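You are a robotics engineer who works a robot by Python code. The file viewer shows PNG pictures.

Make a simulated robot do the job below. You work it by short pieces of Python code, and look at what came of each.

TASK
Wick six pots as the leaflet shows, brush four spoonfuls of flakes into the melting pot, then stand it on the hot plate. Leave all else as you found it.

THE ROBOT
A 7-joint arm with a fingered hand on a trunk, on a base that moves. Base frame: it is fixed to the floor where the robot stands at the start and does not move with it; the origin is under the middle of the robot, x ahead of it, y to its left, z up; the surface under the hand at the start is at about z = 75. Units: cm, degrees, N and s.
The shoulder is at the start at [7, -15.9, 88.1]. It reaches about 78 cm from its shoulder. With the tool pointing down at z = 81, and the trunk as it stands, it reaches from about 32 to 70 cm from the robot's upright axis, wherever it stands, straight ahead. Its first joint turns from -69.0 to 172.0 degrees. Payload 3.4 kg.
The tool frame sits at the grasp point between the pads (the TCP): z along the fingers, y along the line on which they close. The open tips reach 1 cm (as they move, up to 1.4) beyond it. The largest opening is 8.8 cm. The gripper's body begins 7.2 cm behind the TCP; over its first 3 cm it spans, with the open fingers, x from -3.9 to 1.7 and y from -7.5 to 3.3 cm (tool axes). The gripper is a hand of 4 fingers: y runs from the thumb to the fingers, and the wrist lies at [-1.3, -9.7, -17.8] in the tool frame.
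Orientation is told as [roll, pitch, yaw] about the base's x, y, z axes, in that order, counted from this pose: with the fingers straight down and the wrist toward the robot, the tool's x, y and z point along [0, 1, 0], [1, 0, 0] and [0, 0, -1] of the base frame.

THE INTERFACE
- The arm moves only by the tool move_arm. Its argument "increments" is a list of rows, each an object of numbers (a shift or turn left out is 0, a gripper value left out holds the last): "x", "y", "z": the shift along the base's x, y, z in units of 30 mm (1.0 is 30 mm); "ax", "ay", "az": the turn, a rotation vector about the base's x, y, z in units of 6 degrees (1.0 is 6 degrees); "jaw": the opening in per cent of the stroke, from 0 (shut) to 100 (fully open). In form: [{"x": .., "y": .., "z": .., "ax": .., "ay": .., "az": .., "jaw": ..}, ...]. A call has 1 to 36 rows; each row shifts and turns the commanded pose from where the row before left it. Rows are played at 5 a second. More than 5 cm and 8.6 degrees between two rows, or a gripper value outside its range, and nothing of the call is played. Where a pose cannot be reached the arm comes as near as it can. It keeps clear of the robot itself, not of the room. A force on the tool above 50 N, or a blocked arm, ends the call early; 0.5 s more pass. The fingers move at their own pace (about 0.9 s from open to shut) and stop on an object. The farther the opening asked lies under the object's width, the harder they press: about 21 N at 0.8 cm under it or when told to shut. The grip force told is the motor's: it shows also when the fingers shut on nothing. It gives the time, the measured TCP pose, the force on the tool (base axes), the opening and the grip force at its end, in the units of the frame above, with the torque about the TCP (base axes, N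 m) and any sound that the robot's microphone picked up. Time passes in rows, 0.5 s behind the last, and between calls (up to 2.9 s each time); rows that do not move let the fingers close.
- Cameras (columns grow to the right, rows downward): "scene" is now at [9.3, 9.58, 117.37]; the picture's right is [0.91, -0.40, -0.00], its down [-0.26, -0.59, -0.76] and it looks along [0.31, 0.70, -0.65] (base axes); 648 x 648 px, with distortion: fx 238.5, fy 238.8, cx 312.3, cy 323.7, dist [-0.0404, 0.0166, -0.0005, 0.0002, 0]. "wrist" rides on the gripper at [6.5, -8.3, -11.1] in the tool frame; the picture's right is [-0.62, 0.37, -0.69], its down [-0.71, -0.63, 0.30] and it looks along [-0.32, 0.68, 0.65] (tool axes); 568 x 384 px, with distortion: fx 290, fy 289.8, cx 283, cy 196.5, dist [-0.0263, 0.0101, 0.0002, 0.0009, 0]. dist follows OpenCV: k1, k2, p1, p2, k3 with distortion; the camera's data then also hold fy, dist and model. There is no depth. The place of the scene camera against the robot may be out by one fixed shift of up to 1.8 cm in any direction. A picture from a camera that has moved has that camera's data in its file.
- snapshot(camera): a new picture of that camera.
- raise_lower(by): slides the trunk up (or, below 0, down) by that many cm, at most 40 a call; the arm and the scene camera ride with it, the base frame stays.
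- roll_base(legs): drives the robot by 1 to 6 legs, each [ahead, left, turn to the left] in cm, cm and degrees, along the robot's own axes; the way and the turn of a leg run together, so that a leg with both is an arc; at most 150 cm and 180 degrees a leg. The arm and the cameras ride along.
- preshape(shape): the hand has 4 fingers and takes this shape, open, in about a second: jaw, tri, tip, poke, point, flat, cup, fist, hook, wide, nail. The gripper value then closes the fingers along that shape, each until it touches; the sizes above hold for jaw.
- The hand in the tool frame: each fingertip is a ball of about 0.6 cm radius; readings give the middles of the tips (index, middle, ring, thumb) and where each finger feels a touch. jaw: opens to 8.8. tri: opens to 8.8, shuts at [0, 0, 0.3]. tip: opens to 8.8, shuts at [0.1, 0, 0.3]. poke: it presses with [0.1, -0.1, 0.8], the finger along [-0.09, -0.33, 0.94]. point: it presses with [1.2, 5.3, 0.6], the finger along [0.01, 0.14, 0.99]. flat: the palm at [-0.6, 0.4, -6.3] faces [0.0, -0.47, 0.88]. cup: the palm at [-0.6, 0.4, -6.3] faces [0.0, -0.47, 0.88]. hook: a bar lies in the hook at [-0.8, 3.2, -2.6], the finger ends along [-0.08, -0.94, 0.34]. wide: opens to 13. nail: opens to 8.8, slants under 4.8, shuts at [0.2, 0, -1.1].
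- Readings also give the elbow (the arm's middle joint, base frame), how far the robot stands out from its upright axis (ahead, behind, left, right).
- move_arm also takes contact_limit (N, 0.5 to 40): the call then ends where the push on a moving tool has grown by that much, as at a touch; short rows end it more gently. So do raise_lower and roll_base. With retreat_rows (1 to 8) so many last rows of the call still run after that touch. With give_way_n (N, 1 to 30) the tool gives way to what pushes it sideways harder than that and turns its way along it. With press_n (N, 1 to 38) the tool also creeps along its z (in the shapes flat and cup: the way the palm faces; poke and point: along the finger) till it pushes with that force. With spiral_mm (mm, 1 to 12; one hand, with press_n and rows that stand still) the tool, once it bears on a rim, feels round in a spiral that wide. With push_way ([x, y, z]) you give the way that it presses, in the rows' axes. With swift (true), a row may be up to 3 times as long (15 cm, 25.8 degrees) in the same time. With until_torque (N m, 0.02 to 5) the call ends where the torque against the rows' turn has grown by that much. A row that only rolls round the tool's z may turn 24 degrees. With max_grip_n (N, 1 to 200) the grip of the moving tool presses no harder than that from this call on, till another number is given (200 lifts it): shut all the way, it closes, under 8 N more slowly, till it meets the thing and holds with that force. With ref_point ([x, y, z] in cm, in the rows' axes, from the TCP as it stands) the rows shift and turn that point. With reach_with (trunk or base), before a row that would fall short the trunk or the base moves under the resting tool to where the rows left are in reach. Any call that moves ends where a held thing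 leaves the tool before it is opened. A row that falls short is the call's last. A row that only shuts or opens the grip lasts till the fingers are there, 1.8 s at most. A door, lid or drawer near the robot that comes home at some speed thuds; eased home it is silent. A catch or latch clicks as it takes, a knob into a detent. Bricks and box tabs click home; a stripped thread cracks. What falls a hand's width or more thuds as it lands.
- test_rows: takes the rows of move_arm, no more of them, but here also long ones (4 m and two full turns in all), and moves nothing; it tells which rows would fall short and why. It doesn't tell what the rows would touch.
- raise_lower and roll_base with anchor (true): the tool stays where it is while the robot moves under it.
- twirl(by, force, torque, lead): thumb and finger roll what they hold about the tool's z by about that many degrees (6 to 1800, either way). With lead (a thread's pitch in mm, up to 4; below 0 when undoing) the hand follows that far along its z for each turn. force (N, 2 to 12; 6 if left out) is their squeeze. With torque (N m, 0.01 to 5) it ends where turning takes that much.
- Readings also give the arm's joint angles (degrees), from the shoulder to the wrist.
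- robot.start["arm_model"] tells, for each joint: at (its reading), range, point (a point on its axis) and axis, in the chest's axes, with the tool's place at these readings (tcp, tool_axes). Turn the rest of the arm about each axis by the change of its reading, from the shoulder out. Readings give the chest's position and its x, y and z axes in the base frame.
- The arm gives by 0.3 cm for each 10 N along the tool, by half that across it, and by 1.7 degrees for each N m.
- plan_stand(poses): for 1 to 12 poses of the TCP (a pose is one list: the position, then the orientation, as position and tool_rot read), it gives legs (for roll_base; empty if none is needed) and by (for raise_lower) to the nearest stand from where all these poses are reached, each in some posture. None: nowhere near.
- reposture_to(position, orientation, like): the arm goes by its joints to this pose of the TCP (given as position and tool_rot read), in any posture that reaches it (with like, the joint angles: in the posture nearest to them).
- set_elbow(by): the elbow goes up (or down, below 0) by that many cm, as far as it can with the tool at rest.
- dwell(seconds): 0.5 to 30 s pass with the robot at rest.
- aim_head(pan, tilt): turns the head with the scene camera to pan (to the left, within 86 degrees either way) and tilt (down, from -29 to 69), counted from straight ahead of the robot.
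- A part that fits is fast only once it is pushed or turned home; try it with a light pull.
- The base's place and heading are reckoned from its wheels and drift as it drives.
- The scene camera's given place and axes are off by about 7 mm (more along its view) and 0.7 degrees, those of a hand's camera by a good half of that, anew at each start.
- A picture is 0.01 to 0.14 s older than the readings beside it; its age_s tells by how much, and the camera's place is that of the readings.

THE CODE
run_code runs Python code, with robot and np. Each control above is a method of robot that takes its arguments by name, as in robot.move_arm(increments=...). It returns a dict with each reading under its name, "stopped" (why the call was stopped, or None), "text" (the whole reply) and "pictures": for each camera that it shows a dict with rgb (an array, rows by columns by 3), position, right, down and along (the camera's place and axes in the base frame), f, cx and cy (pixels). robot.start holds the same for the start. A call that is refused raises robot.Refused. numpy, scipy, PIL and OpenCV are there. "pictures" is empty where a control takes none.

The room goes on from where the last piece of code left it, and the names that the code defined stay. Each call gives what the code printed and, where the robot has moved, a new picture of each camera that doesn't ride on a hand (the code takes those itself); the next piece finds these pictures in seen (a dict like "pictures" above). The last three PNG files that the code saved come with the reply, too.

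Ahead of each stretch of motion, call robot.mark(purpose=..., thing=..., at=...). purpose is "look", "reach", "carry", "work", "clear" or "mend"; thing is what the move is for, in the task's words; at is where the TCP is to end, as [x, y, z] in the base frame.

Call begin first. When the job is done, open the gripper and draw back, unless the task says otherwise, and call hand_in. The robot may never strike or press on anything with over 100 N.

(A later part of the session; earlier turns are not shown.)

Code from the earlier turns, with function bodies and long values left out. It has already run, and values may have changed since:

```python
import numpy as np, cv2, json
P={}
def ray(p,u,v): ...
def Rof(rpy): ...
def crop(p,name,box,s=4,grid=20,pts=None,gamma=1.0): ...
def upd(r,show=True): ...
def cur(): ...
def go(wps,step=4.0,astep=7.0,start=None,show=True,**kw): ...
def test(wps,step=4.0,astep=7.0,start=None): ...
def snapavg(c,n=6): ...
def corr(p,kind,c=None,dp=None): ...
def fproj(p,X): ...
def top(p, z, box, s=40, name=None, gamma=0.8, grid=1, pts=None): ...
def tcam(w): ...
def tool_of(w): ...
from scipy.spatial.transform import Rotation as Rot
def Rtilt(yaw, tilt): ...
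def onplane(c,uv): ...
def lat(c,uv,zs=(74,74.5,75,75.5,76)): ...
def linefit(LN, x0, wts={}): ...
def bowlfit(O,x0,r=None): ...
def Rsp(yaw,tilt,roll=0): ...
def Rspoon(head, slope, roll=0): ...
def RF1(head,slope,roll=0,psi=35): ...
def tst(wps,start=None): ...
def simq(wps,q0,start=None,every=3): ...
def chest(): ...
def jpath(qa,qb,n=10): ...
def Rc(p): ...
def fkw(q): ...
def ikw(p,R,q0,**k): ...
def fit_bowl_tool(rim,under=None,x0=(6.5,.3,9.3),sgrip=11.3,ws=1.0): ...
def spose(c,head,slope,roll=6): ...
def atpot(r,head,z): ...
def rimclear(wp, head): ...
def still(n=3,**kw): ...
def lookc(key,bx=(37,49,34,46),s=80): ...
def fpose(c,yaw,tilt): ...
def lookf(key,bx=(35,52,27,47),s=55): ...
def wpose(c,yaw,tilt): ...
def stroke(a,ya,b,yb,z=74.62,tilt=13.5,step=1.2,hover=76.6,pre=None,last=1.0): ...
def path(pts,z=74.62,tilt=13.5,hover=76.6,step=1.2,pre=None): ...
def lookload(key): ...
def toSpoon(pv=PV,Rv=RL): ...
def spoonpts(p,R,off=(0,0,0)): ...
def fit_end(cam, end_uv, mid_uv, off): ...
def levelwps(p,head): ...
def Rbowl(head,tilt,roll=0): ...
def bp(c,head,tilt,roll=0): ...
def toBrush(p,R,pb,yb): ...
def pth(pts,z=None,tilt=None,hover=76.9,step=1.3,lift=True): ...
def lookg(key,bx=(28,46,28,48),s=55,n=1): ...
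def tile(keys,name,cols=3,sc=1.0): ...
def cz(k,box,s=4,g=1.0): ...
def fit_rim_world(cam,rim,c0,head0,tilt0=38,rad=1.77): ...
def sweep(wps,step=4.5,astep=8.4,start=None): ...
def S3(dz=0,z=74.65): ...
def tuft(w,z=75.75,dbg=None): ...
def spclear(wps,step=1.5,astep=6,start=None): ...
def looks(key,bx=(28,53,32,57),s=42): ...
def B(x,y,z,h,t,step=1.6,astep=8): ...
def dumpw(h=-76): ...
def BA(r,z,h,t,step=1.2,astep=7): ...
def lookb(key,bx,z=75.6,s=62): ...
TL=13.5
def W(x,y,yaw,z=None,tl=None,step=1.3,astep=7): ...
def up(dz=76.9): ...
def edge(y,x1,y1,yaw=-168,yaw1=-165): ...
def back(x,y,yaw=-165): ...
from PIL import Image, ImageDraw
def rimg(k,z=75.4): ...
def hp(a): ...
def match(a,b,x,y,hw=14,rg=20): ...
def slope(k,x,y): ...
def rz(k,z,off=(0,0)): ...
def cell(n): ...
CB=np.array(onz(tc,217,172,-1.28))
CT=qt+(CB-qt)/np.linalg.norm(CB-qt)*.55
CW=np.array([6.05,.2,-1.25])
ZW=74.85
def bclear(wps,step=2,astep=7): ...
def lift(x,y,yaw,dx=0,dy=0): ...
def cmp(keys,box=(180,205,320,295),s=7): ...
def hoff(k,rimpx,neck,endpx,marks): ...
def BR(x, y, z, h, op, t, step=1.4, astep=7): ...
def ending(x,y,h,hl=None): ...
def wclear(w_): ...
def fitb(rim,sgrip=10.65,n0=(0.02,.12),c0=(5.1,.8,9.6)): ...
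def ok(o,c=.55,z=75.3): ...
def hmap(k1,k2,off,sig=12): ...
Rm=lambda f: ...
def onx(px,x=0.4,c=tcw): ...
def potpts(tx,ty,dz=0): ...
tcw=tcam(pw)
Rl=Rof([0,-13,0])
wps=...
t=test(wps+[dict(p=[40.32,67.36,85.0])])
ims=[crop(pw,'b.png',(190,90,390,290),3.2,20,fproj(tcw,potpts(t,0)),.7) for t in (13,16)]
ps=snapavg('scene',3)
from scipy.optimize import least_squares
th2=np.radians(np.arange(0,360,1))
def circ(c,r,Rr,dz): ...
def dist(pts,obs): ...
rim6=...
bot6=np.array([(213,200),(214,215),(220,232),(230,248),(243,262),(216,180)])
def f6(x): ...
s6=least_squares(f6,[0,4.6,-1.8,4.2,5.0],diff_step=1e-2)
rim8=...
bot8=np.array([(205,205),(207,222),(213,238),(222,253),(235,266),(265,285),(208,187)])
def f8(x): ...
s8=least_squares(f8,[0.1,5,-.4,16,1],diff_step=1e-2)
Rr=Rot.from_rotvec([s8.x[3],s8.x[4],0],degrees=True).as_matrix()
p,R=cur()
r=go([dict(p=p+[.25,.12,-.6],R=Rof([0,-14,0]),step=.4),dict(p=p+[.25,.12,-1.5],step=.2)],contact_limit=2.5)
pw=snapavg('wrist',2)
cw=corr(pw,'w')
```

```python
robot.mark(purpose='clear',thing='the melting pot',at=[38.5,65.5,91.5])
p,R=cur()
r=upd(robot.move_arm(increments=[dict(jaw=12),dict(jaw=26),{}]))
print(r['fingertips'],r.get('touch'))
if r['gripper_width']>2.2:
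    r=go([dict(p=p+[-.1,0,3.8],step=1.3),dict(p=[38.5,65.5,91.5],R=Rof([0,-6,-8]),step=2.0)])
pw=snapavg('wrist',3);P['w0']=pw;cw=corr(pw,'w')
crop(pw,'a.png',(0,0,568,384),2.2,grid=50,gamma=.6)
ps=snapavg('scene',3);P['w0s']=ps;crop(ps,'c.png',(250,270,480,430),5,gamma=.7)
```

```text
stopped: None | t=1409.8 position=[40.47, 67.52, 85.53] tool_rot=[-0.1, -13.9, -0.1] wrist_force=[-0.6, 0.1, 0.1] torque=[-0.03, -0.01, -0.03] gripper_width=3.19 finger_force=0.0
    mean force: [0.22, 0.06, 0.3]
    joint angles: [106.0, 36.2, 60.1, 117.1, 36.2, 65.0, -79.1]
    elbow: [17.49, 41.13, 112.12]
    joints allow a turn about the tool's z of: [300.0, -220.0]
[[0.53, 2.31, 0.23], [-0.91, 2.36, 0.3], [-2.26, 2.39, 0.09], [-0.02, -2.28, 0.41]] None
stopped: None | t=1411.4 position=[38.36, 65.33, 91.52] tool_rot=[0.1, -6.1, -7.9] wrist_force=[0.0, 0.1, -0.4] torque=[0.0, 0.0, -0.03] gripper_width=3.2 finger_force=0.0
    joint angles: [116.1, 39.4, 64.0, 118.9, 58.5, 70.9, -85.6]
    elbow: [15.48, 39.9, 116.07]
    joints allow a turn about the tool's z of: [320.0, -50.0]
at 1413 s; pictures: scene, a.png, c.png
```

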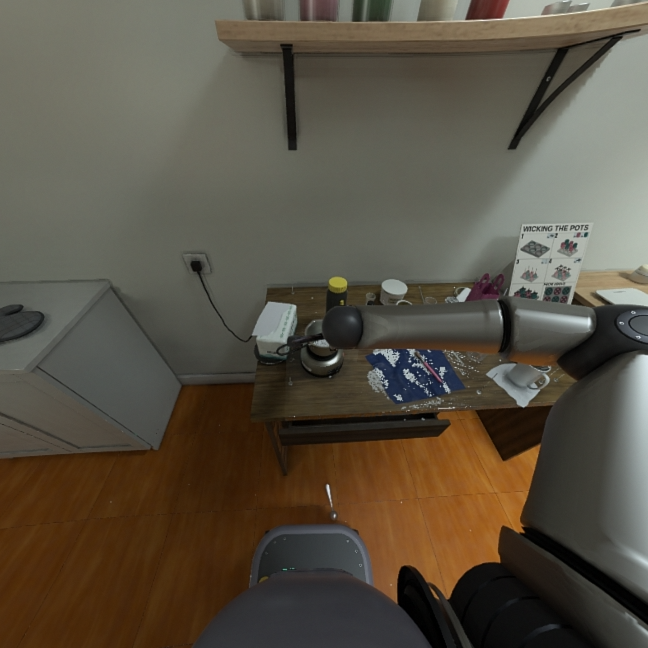

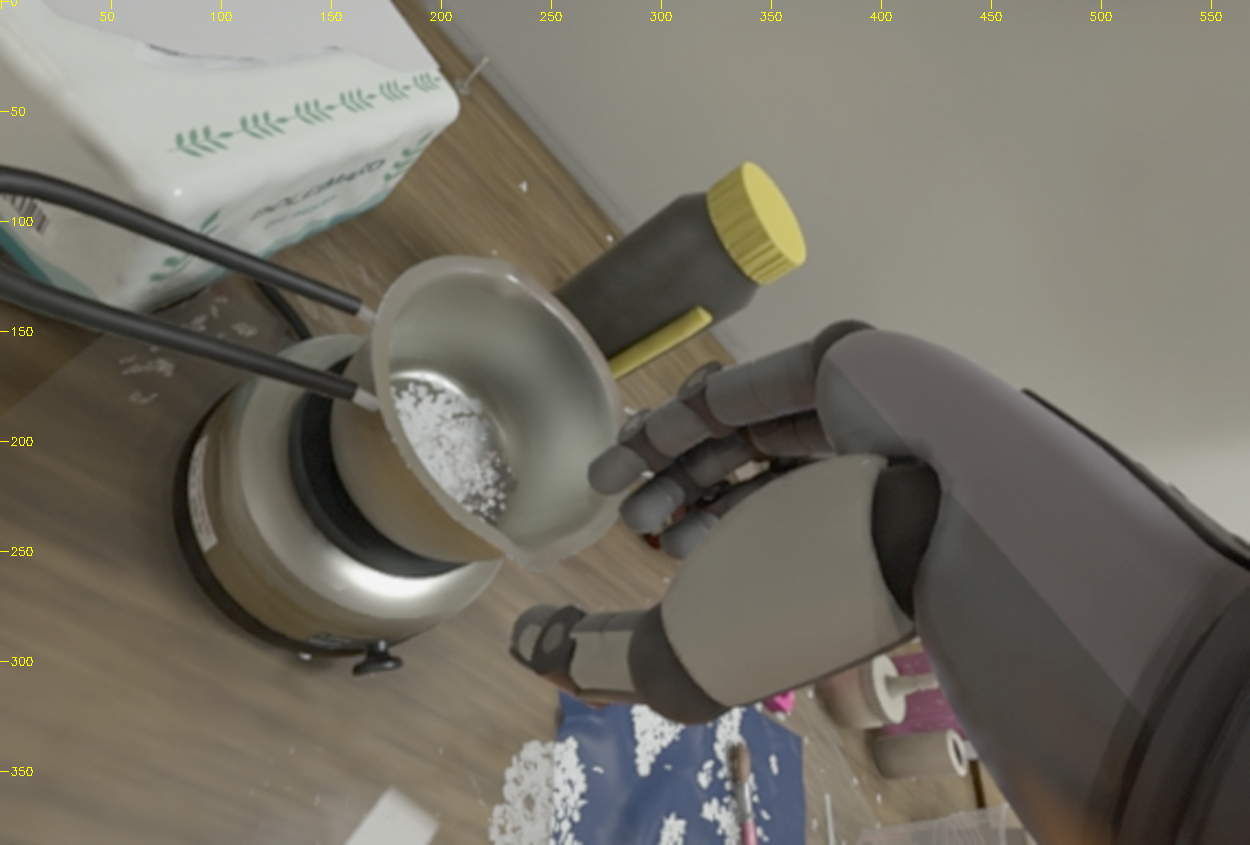

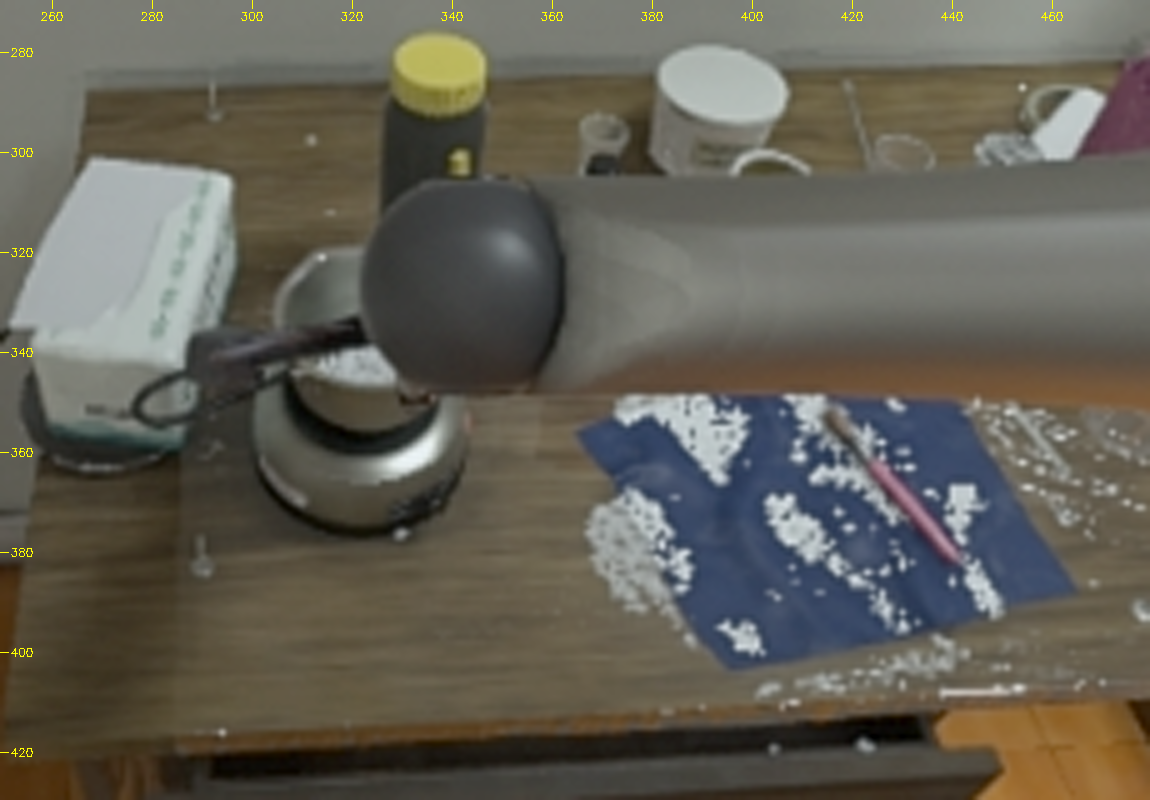

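```python
top(cw,87.1,(37,52,60,75),40,'a.png',.6,grid=1,pts=[(45.0,67.3,5.25)])
cs=corr(P['w0s'],'s');top(cs,75.2,(24,56,22,62),28,'b.png',.7,grid=2)
cw7=corr(P['v7'],'w');top(corr(P['v2'],'w'),75.65,(32,48,28,42),55,'c.png',.8,grid=1)
print(CW,CT,CB,TL,ZW)
```

```text
[ 6.05  0.2  -1.25] [ 6.45 -0.11 -1.28] [ 4.76 -0.06 -1.28] 13.5 74.85
at 1413 s; pictures: a.png, b.png, c.png
```

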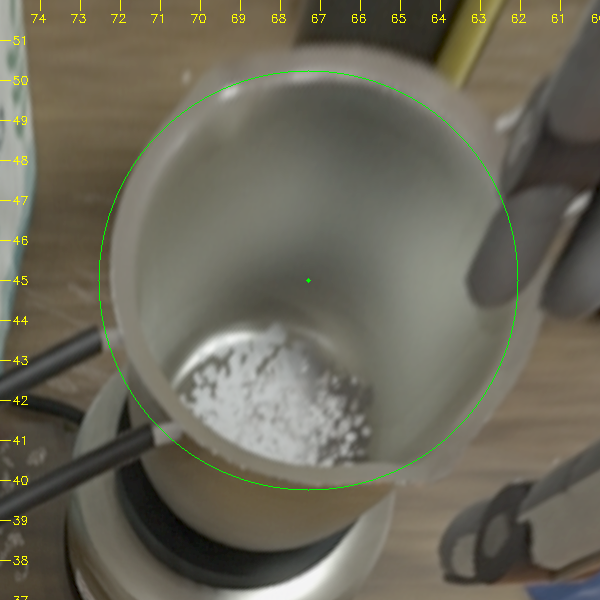

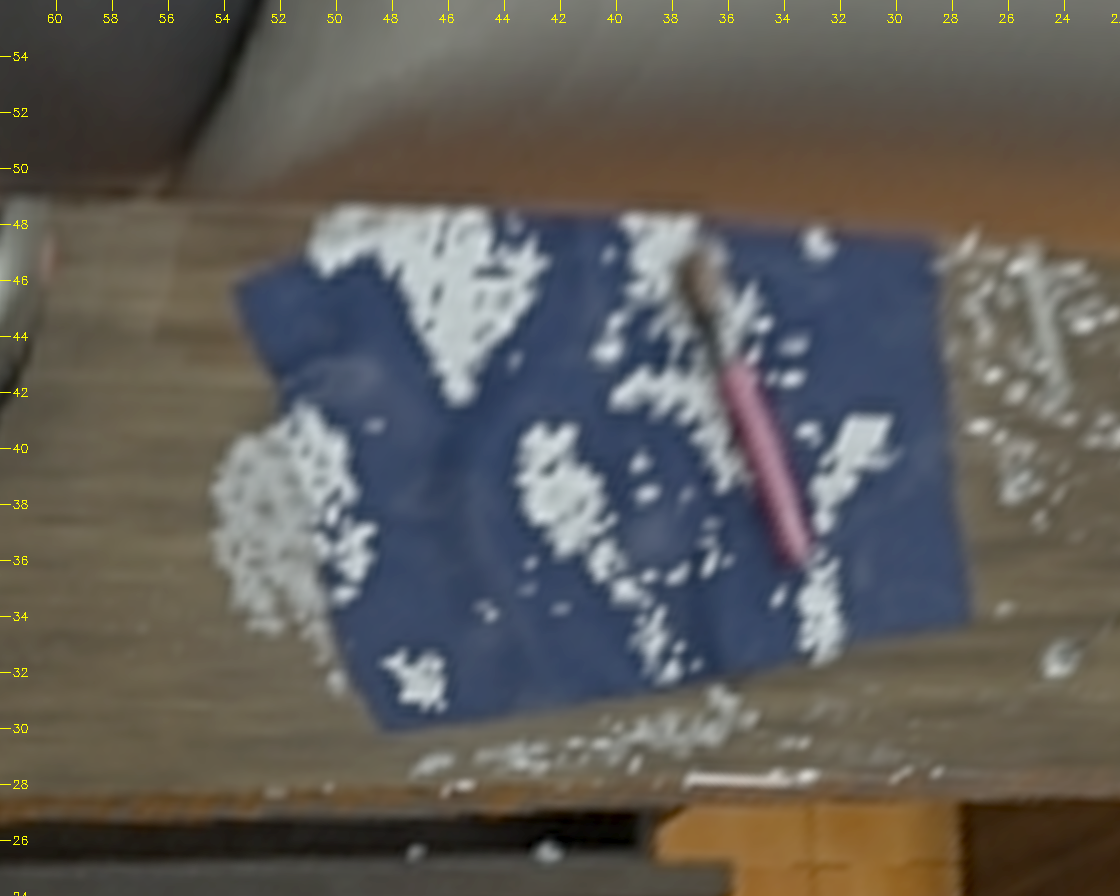

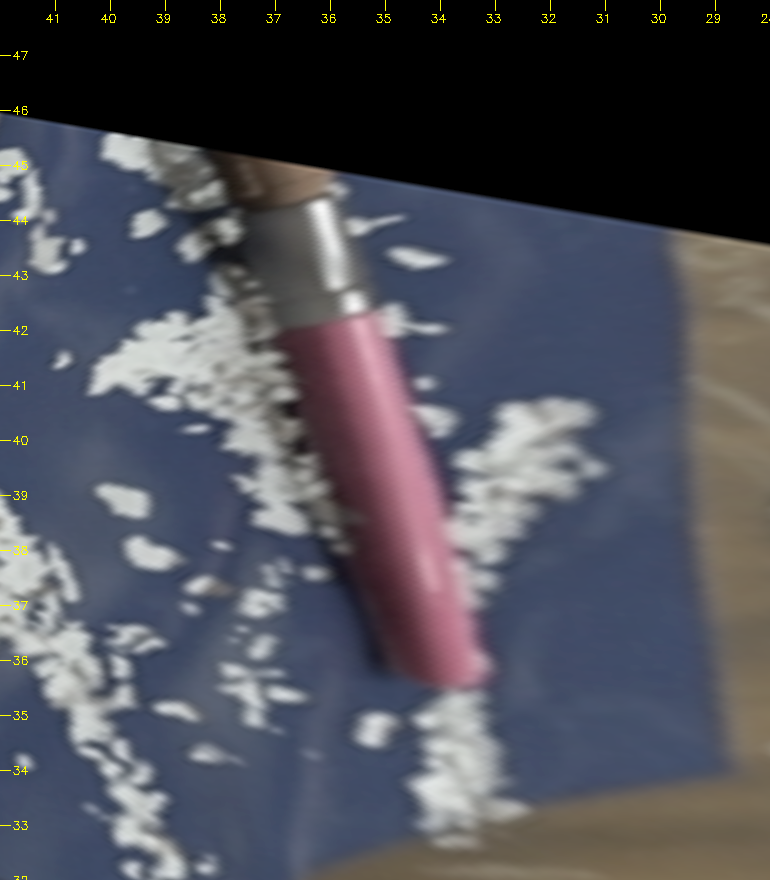

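```python
ks=[(k,np.round(v['position'],0).tolist(),v['rgb'].shape[0]) for k,v in P.items() if isinstance(v,dict) and 'rgb' in v]
print(len(ks)); print([ (k,p) for k,p,h in ks if h==648])
s0=robot.start['pictures']['scene']
top(corr(s0,'s'),75.2,(22,58,20,66),22,'a.png',.7,grid=2)
```

```text
219
[('s0', [9.0, 10.0, 117.0]), ('sA', [15.0, -0.0, 148.0]), ('sB', [11.0, 38.0, 148.0]), ('sC', [10.0, 63.0, 148.0]), ('sG', [10.0, 63.0, 148.0]), ('sJ', [10.0, 63.0, 147.0]), ('sK', [9.0, 63.0, 147.0]), ('sN', [10.0, 63.0, 147.0]), ('sP', [10.0, 63.0, 147.0]), ('sR', [9.0, 63.0, 147.0]), ('sU', [9.0, 63.0, 147.0]), ('sV', [10.0, 63.0, 147.0]), ('sW', [2.0, 72.0, 147.0]), ('sX', [2.0, 72.0, 147.0]), ('sY', [2.0, 72.0, 147.0]), ('s1b', [3.0, 72.0, 147.0]), ('b2_0s', [2.0, 72.0, 147.0]), ('s2b', [3.0, 72.0, 147.0]), ('n1s', [3.0, 72.0, 147.0]), ('n2s', [2.0, 72.0, 147.0]), ('q2s', [2.0, 72.0, 147.0]), ('q17s', [3.0, 72.0, 135.0]), ('r20s', [3.0, 72.0, 136.0]), ('l3s', [3.0, 72.0, 136.0]), ('d3s', [3.0, 72.0, 136.0]), ('l4s', [3.0, 72.0, 136.0]), ('d4s', [3.0, 72.0, 136.0]), ('d5s', [3.0, 72.0, 136.0]), ('d6s', [3.0, 72.0, 136.0]), ('s8s', [3.0, 72.0, 135.0]), ('l7s', [3.0, 72.0, 136.0]), ('d8s', [3.0, 72.0, 136.0]), ('d9s', [3.0, 72.0, 136.0]), ('d10s', [3.0, 72.0, 135.0]), ('f1s', [3.0, 72.0, 136.0]), ('v0s', [3.0, 72.0, 136.0]), ('v3s', [3.0, 72.0, 135.0]), ('v8s', [3.0, 72.0, 135.0]), ('w0s', [3.0, 72.0, 135.0])]
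at 1413 s; pictures: a.png
```

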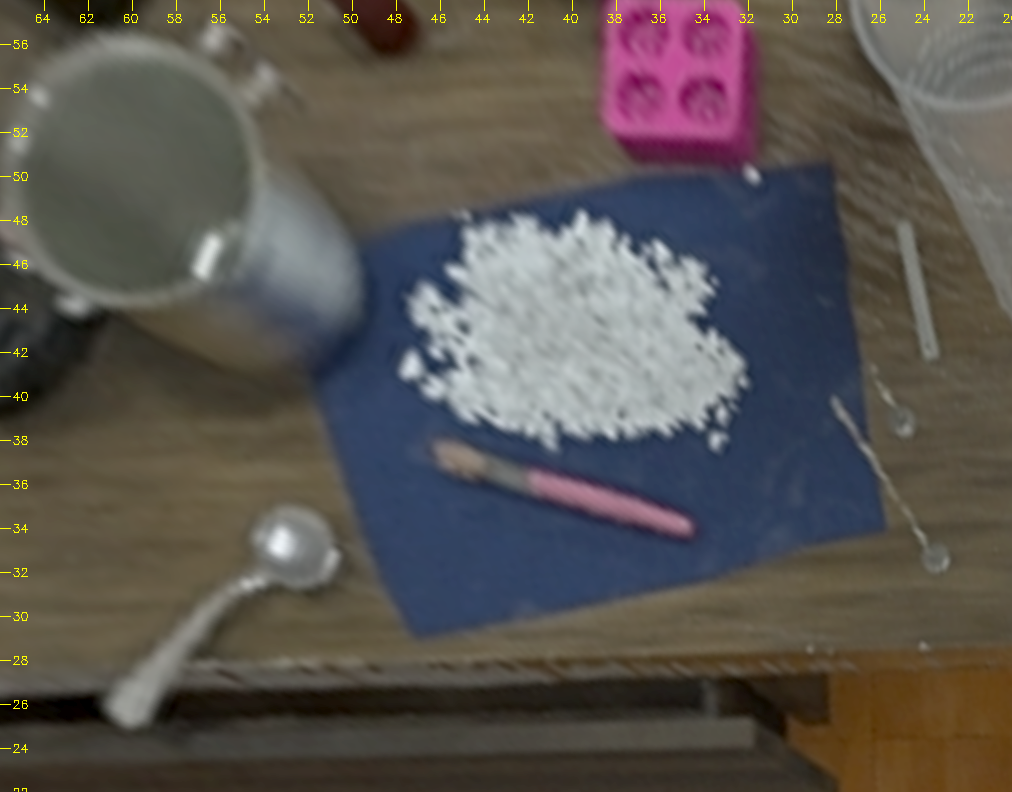

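```python
import linecache
out=[]
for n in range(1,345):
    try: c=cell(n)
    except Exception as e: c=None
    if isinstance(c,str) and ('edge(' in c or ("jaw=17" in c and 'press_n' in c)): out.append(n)
print(out)
```

```text
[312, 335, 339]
at 1413 s; pictures: none, as the robot has not moved
```

```python
robot.mark(purpose='reach',thing='brush',at=[40.05,35.15,74.85])
Rq=Rof([0,0,-72])
wps=[dict(p=[37.3,57,90.5],R=Rof([0,-3,-26])),dict(p=[38.5,44,85.5],R=Rof([0,0,-55])),dict(p=[40.05,35.15,81],R=Rq)]
t=test(wps,4.0,8.0)
if 'every row' in t['text']:
    go(wps,4.0,8.0,show=False)
    upd(robot.preshape(shape='nail'),False)
    P['w1']=snapavg('wrist',2);top(corr(P['w1'],'w'),75.1,(30,58,26,56),32,'c.png',.7,grid=1)
    go([dict(p=[40.05,35.15,80.3],R=Rq,jaw=17),dict(p=[40.05,35.15,77.2],R=Rq,jaw=17,step=1.1)])
    lookb('w2',(33,51,28,44),75.7,55)
```

```text
10 every row is in reach
fingertips at the last pose, as now bent (base frame): [[41.4, 33.3, 80.7], [40.0, 32.9, 80.7], [38.7, 32.4, 80.9], [39.5, 37.6, 80.7]]
stopped: None | t=1420.9 position=[40.07, 35.22, 77.05] tool_rot=[-0.1, 0.1, -72.0] wrist_force=[0.0, -0.1, -0.2] torque=[0.02, 0.0, 0.02] gripper_width=1.87 finger_force=4.8
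    joint angles: [100.4, 55.1, 53.0, 88.7, 59.4, 73.8, -64.3]
    elbow: [11.56, 33.8, 108.36]
    joints allow a turn about the tool's z of: [80.0, -70.0]
[40.65 34.13 78.15] [39.69 36.86 78.14]
at 1421 s; pictures: scene, c.png, a.png, b.png
```

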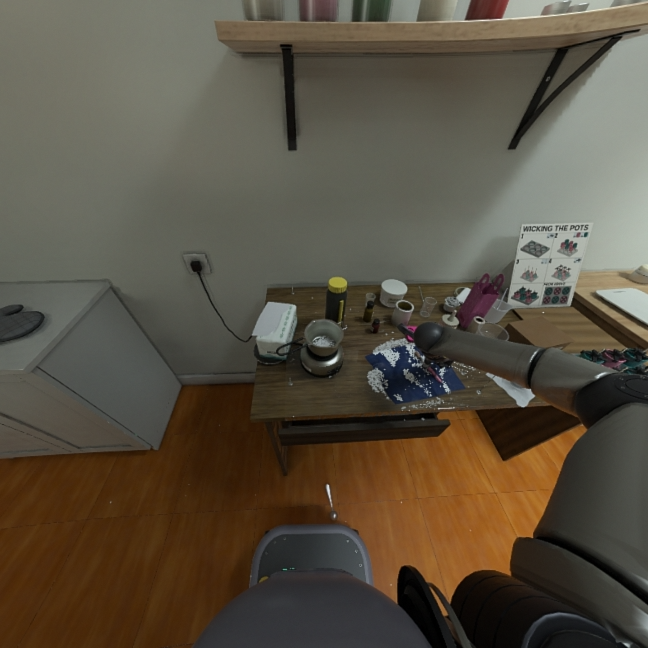

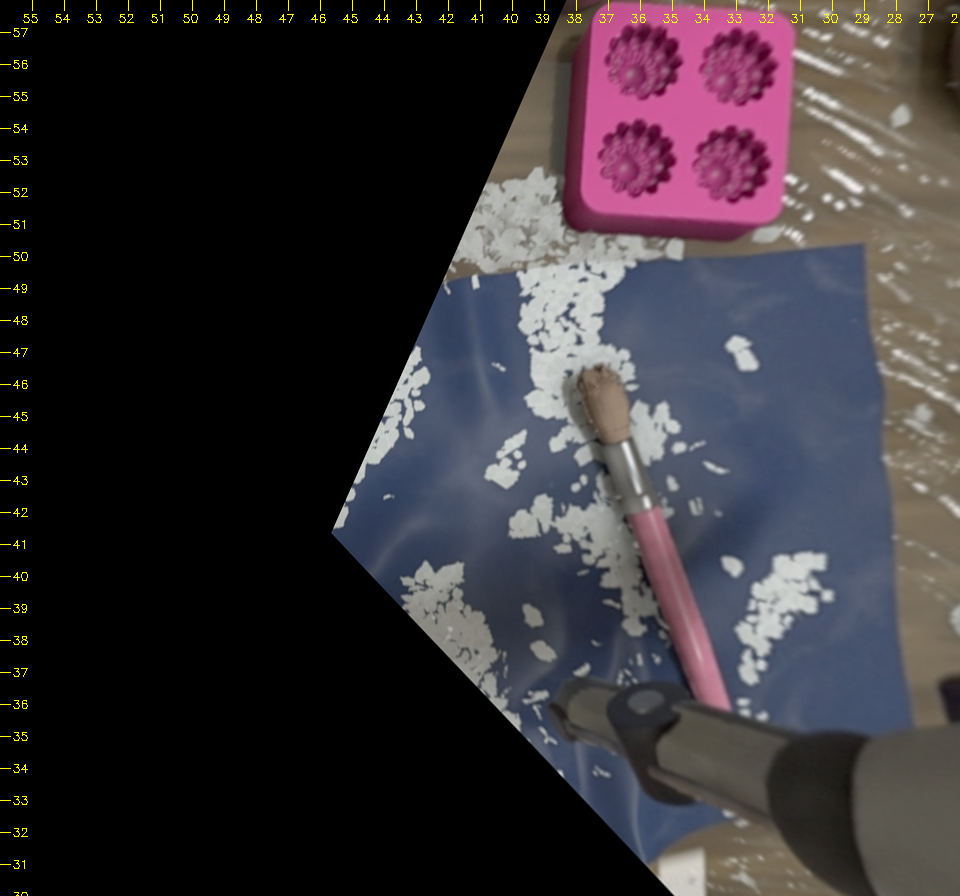

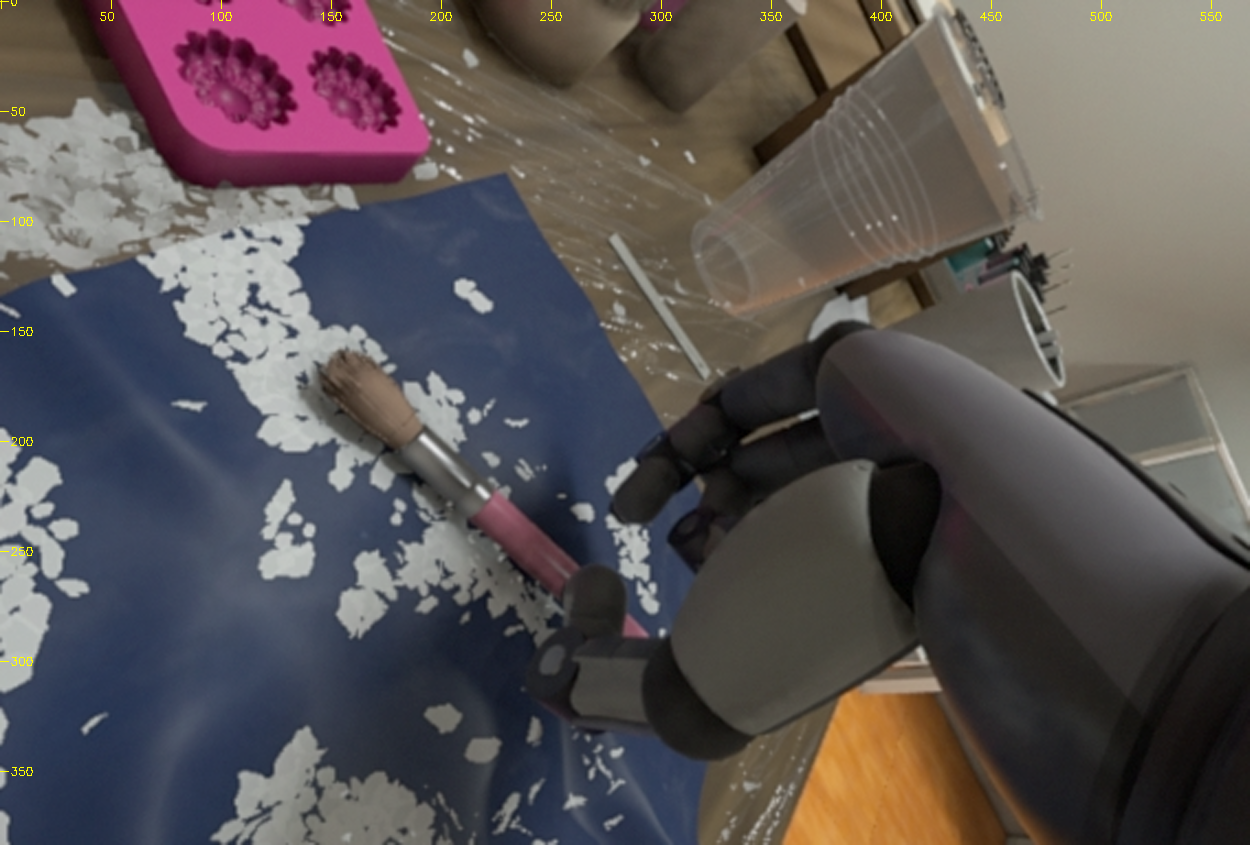

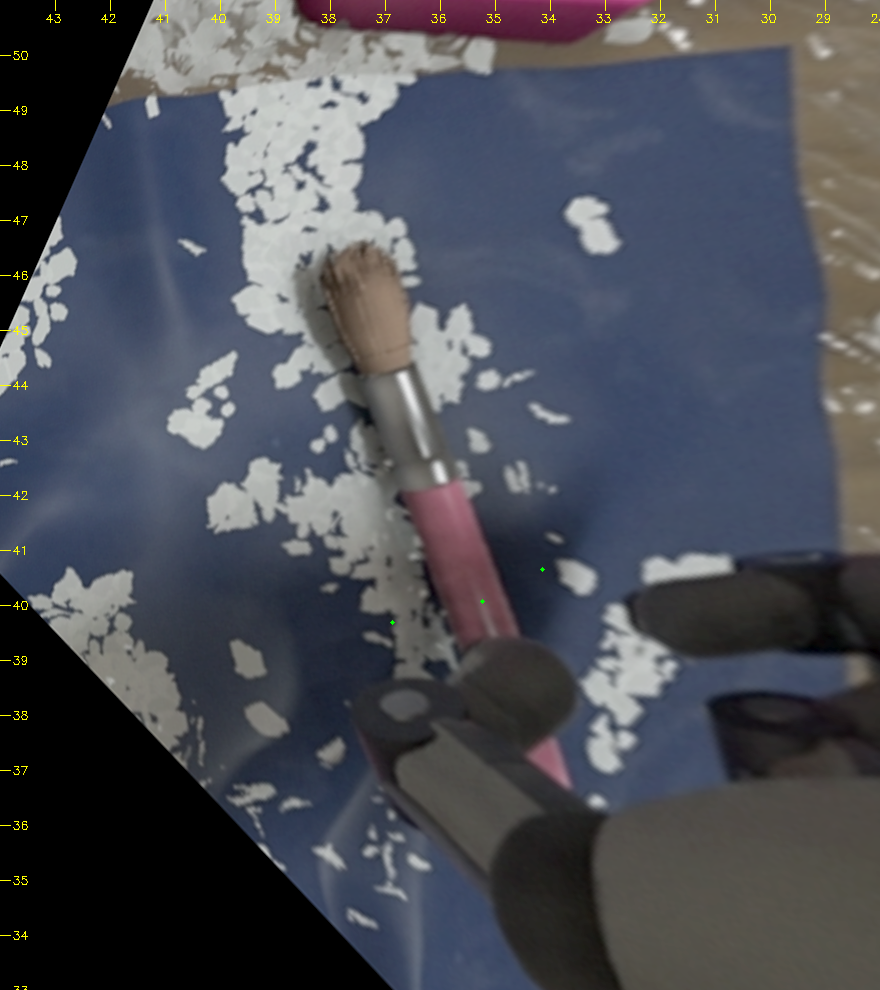

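```python
Rq=Rof([0,0,-71])
g=np.array([39.85,35.32,74.85])
go([dict(p=g+[0,0,.9],R=Rq,jaw=17,step=.8),dict(p=g,R=Rq,jaw=17,step=.45)],show=False)
r=upd(robot.move_arm(increments=[{},{},{}],press_n=2.5))
r=upd(robot.move_arm(increments=[dict(jaw=0),{}],max_grip_n=6))
print(r['fingertips'],r.get('touch'))
if r.get('touch') and r['gripper_width']>.3:
    p,R=cur()
    r=go([dict(p=p+[0,0,1.6],step=.8),dict(p=p+[0,0,3.2],R=Rtilt(-71,5),step=1.6)])
    print(r['fingertips'],r.get('touch'))
lookg('w3',(33,54,28,48),48)
```

```text
stopped: None | t=1426.6 position=[39.8, 35.36, 74.63] tool_rot=[0.0, 0.2, -70.9] wrist_force=[0.2, -0.2, 1.5] torque=[0.04, -0.01, 0.01] gripper_width=1.47 finger_force=0.0
    mean force: [-0.27, -0.08, 0.21]
    joint angles: [97.6, 54.2, 51.8, 87.6, 57.9, 70.6, -62.8]
    elbow: [12.3, 34.52, 107.37]
    joints allow a turn about the tool's z of: [80.0, -70.0]
stopped: None | t=1427.9 position=[39.78, 35.36, 74.61] tool_rot=[0.0, 0.2, -70.9] wrist_force=[0.1, 0.3, -0.2] torque=[0.03, 0.02, -0.01] gripper_width=0.47 finger_force=6.1
    mean force: [0.27, -0.19, 1.0]
    touch: [[0.2, 0.36, -0.91], -, -, [0.3, -0.63, -1.02]]
    joint angles: [97.6, 54.2, 51.8, 87.6, 57.9, 70.6, -62.8]
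    elbow: [12.3, 34.52, 107.37]
    joints allow a turn about the tool's z of: [80.0, -70.0]
[[0.32, 0.7, -0.97], [-0.71, -0.28, -4.47], [-2.14, -0.54, -5.01], [0.2, -1.05, -1.15]] [[0.2, 0.36, -0.91], None, None, [0.3, -0.63, -1.02]]
stopped: None | t=1429.6 position=[39.79, 35.27, 77.8] tool_rot=[-5.2, -0.2, -71.4] wrist_force=[-0.7, 0.6, -0.8] torque=[0.0, -0.02, -0.05] gripper_width=0.43 finger_force=5.9
    touch: [[0.15, 0.27, -0.92], -, -, [0.19, -0.61, -0.99]]
    joint angles: [101.5, 52.4, 52.1, 86.4, 62.8, 77.2, -68.8]
    elbow: [12.77, 34.94, 109.07]
    joints allow a turn about the tool's z of: [70.0, -80.0]
[[0.32, 0.7, -0.97], [-0.62, -0.3, -4.94], [-2.08, -0.35, -5.49], [0.2, -1.05, -1.15]] [[0.15, 0.27, -0.92], None, None, [0.19, -0.61, -0.99]]
CW [45.73 37.   78.57] [[0.15, 0.27, -0.92], None, None, [0.19, -0.61, -0.99]]
at 1430 s; pictures: scene, a.png, b.png
```

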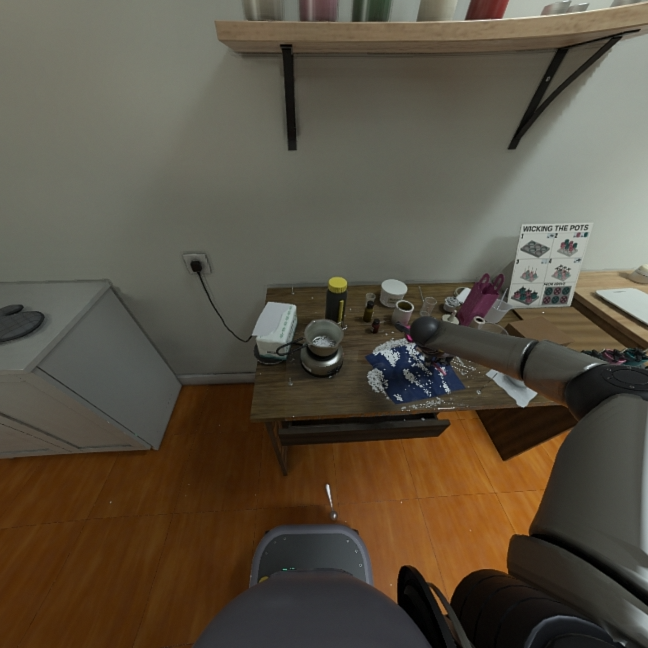

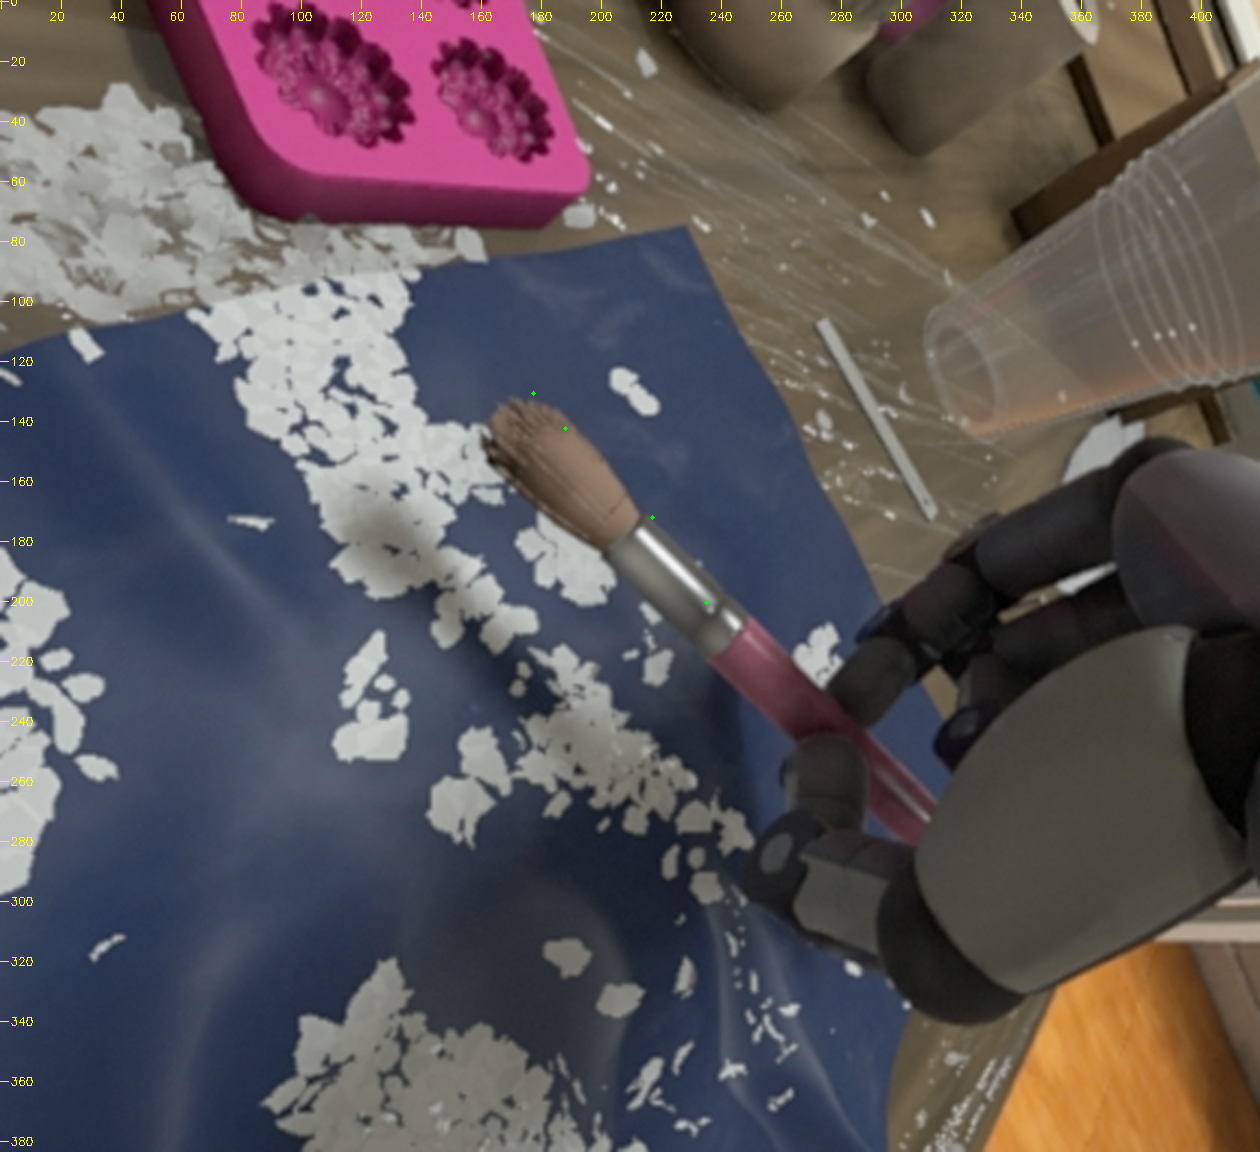

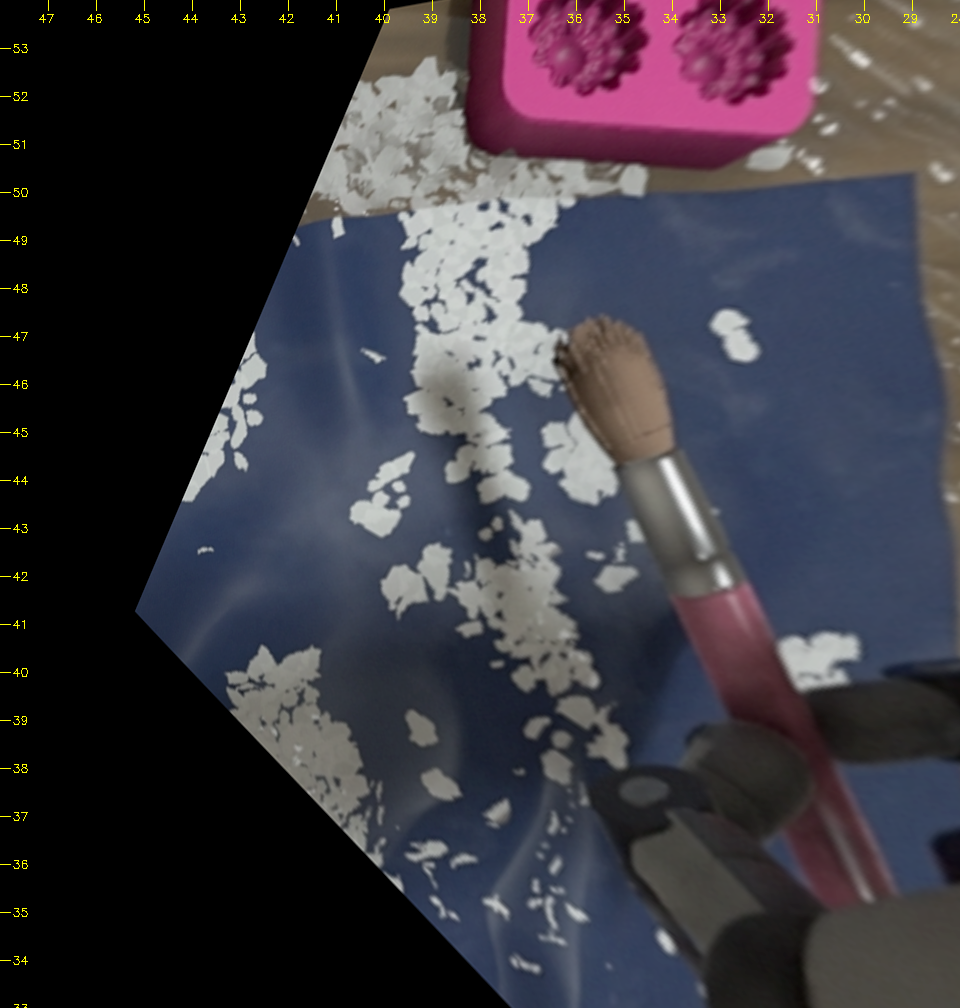

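```python
tcw=tcam(P['w3'])
for nm,px in [('tip',(167,137)),('tuft',(182,153)),('base',(208,177)),('joint',(243,211)),('h',(268,233))]:
    o,d=ray(tcw,*px)
    print(nm,[np.round(o+d*(y-o[1])/d[1],2) for y in (-.17,0.0)],np.round(o+d*(-1.0-o[2])/d[2],2))
cs=corr(P['v0s'],'s')
crop(P['v0s'],'a.png',(340,270,480,350),9,10,None,.8)
c0=corr(robot.start['pictures']['scene'],'s')
print(P['sA']['position'],P['sB']['position'])
crop(robot.start['pictures']['scene'],'b.png',(300,180,480,330),7,10,None,.8)
```

```text
tip [array([ 7.16, -0.17, -0.58]), array([ 7.18,  0.  , -0.35])] [ 7.12 -0.49 -1.  ]
tuft [array([ 6.28, -0.17, -0.57]), array([ 6.28,  0.  , -0.34])] [ 6.28 -0.5  -1.  ]
base [array([ 4.81, -0.17, -0.73]), array([ 4.78,  0.  , -0.51])] [ 4.85 -0.38 -1.  ]
joint [array([ 2.63, -0.17, -0.88]), array([ 2.55,  0.  , -0.66])] [ 2.67 -0.27 -1.  ]
h [array([ 1.05, -0.17, -1.11]), array([ 0.94,  0.  , -0.89])] [ 1.   -0.08 -1.  ]
[ 15.03  -0.17 147.72] [ 11.08  38.1  147.51]
at 1430 s; pictures: a.png, b.png
```

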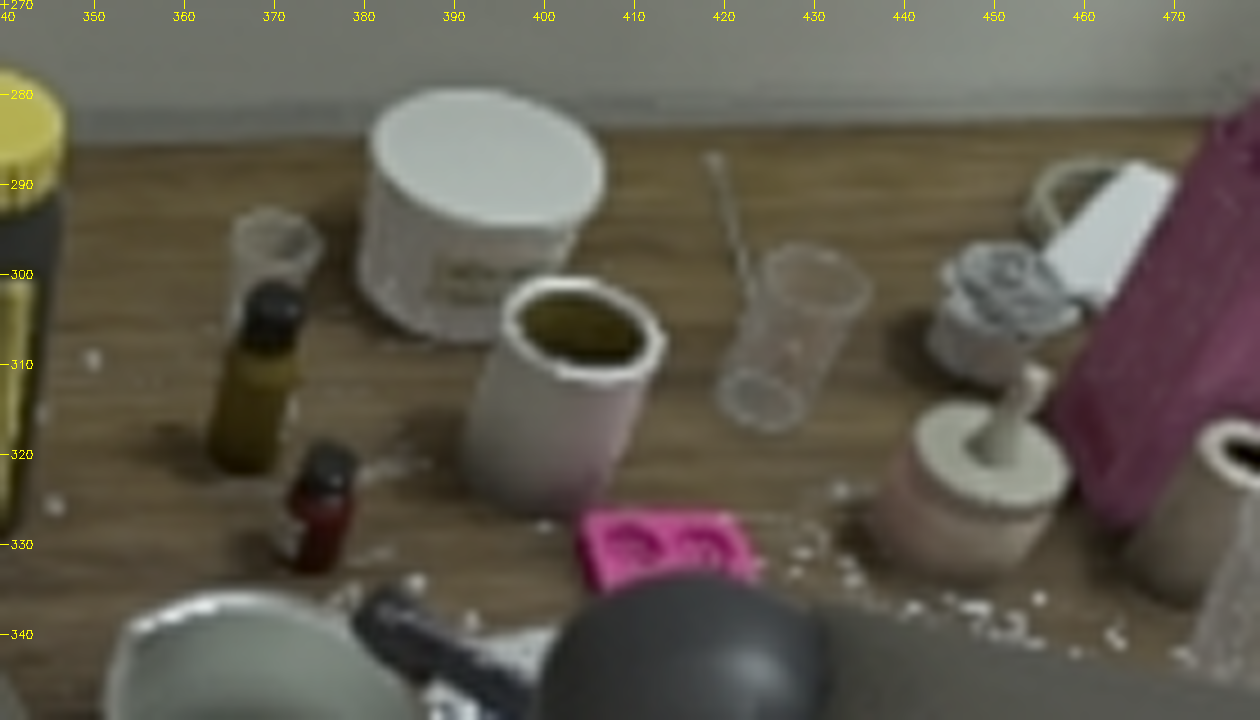

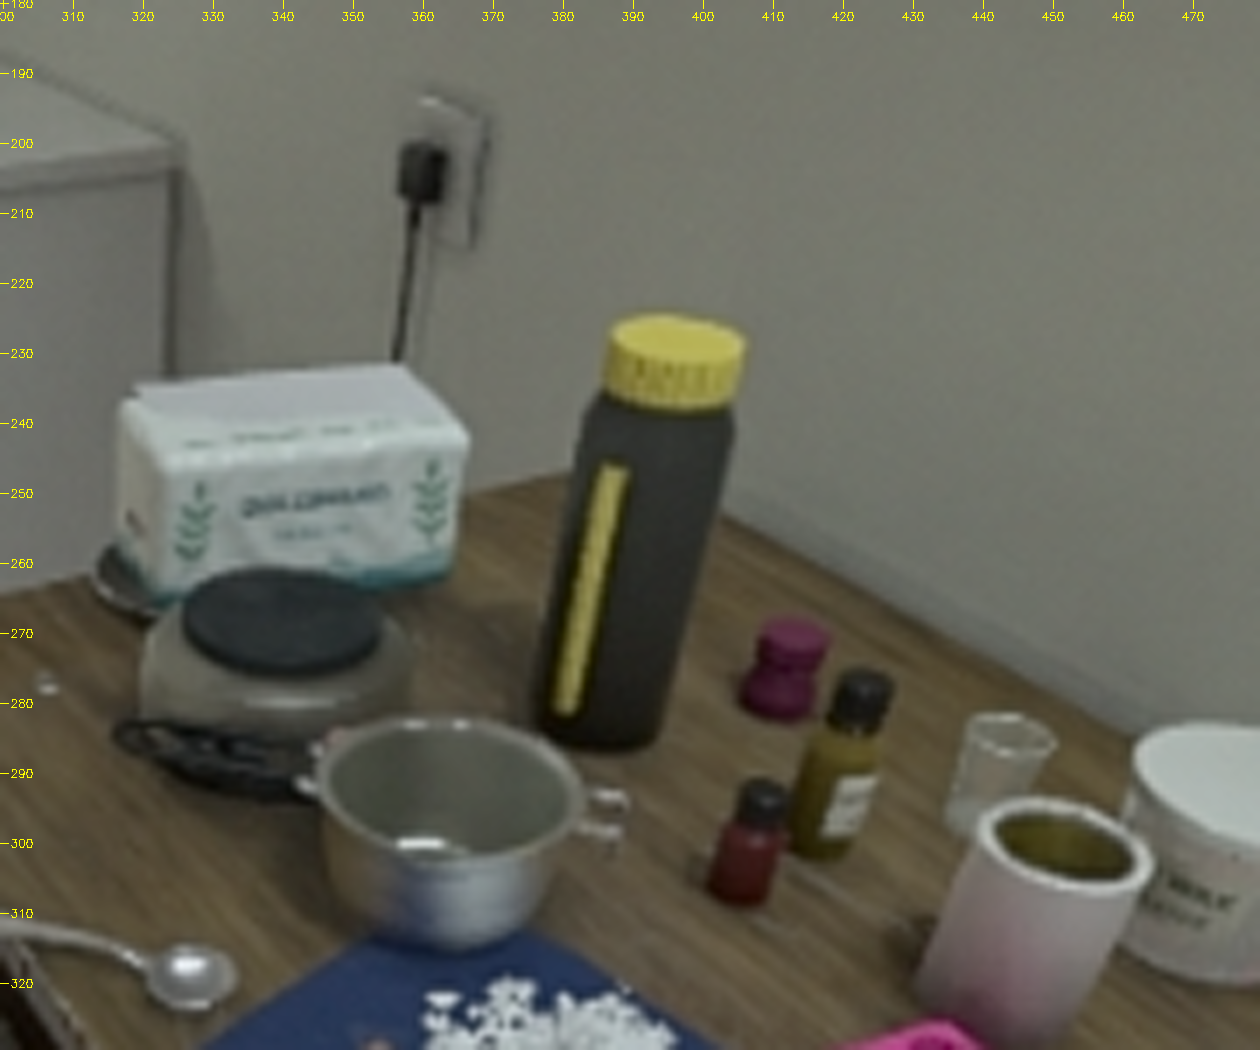

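```python
CW=np.array([6.05,-.45,-1.0])
ps=snapavg('scene',5);P['w3s']=ps
top(corr(ps,'s'),75.1,(26,60,30,62),32,'a.png',.8,grid=1)
top(corr(P['v0w'],'w'),75.1,(44,58,30,52),45,'b.png',.8,grid=1)
```

```text
at 1434 s; pictures: a.png, b.png
```

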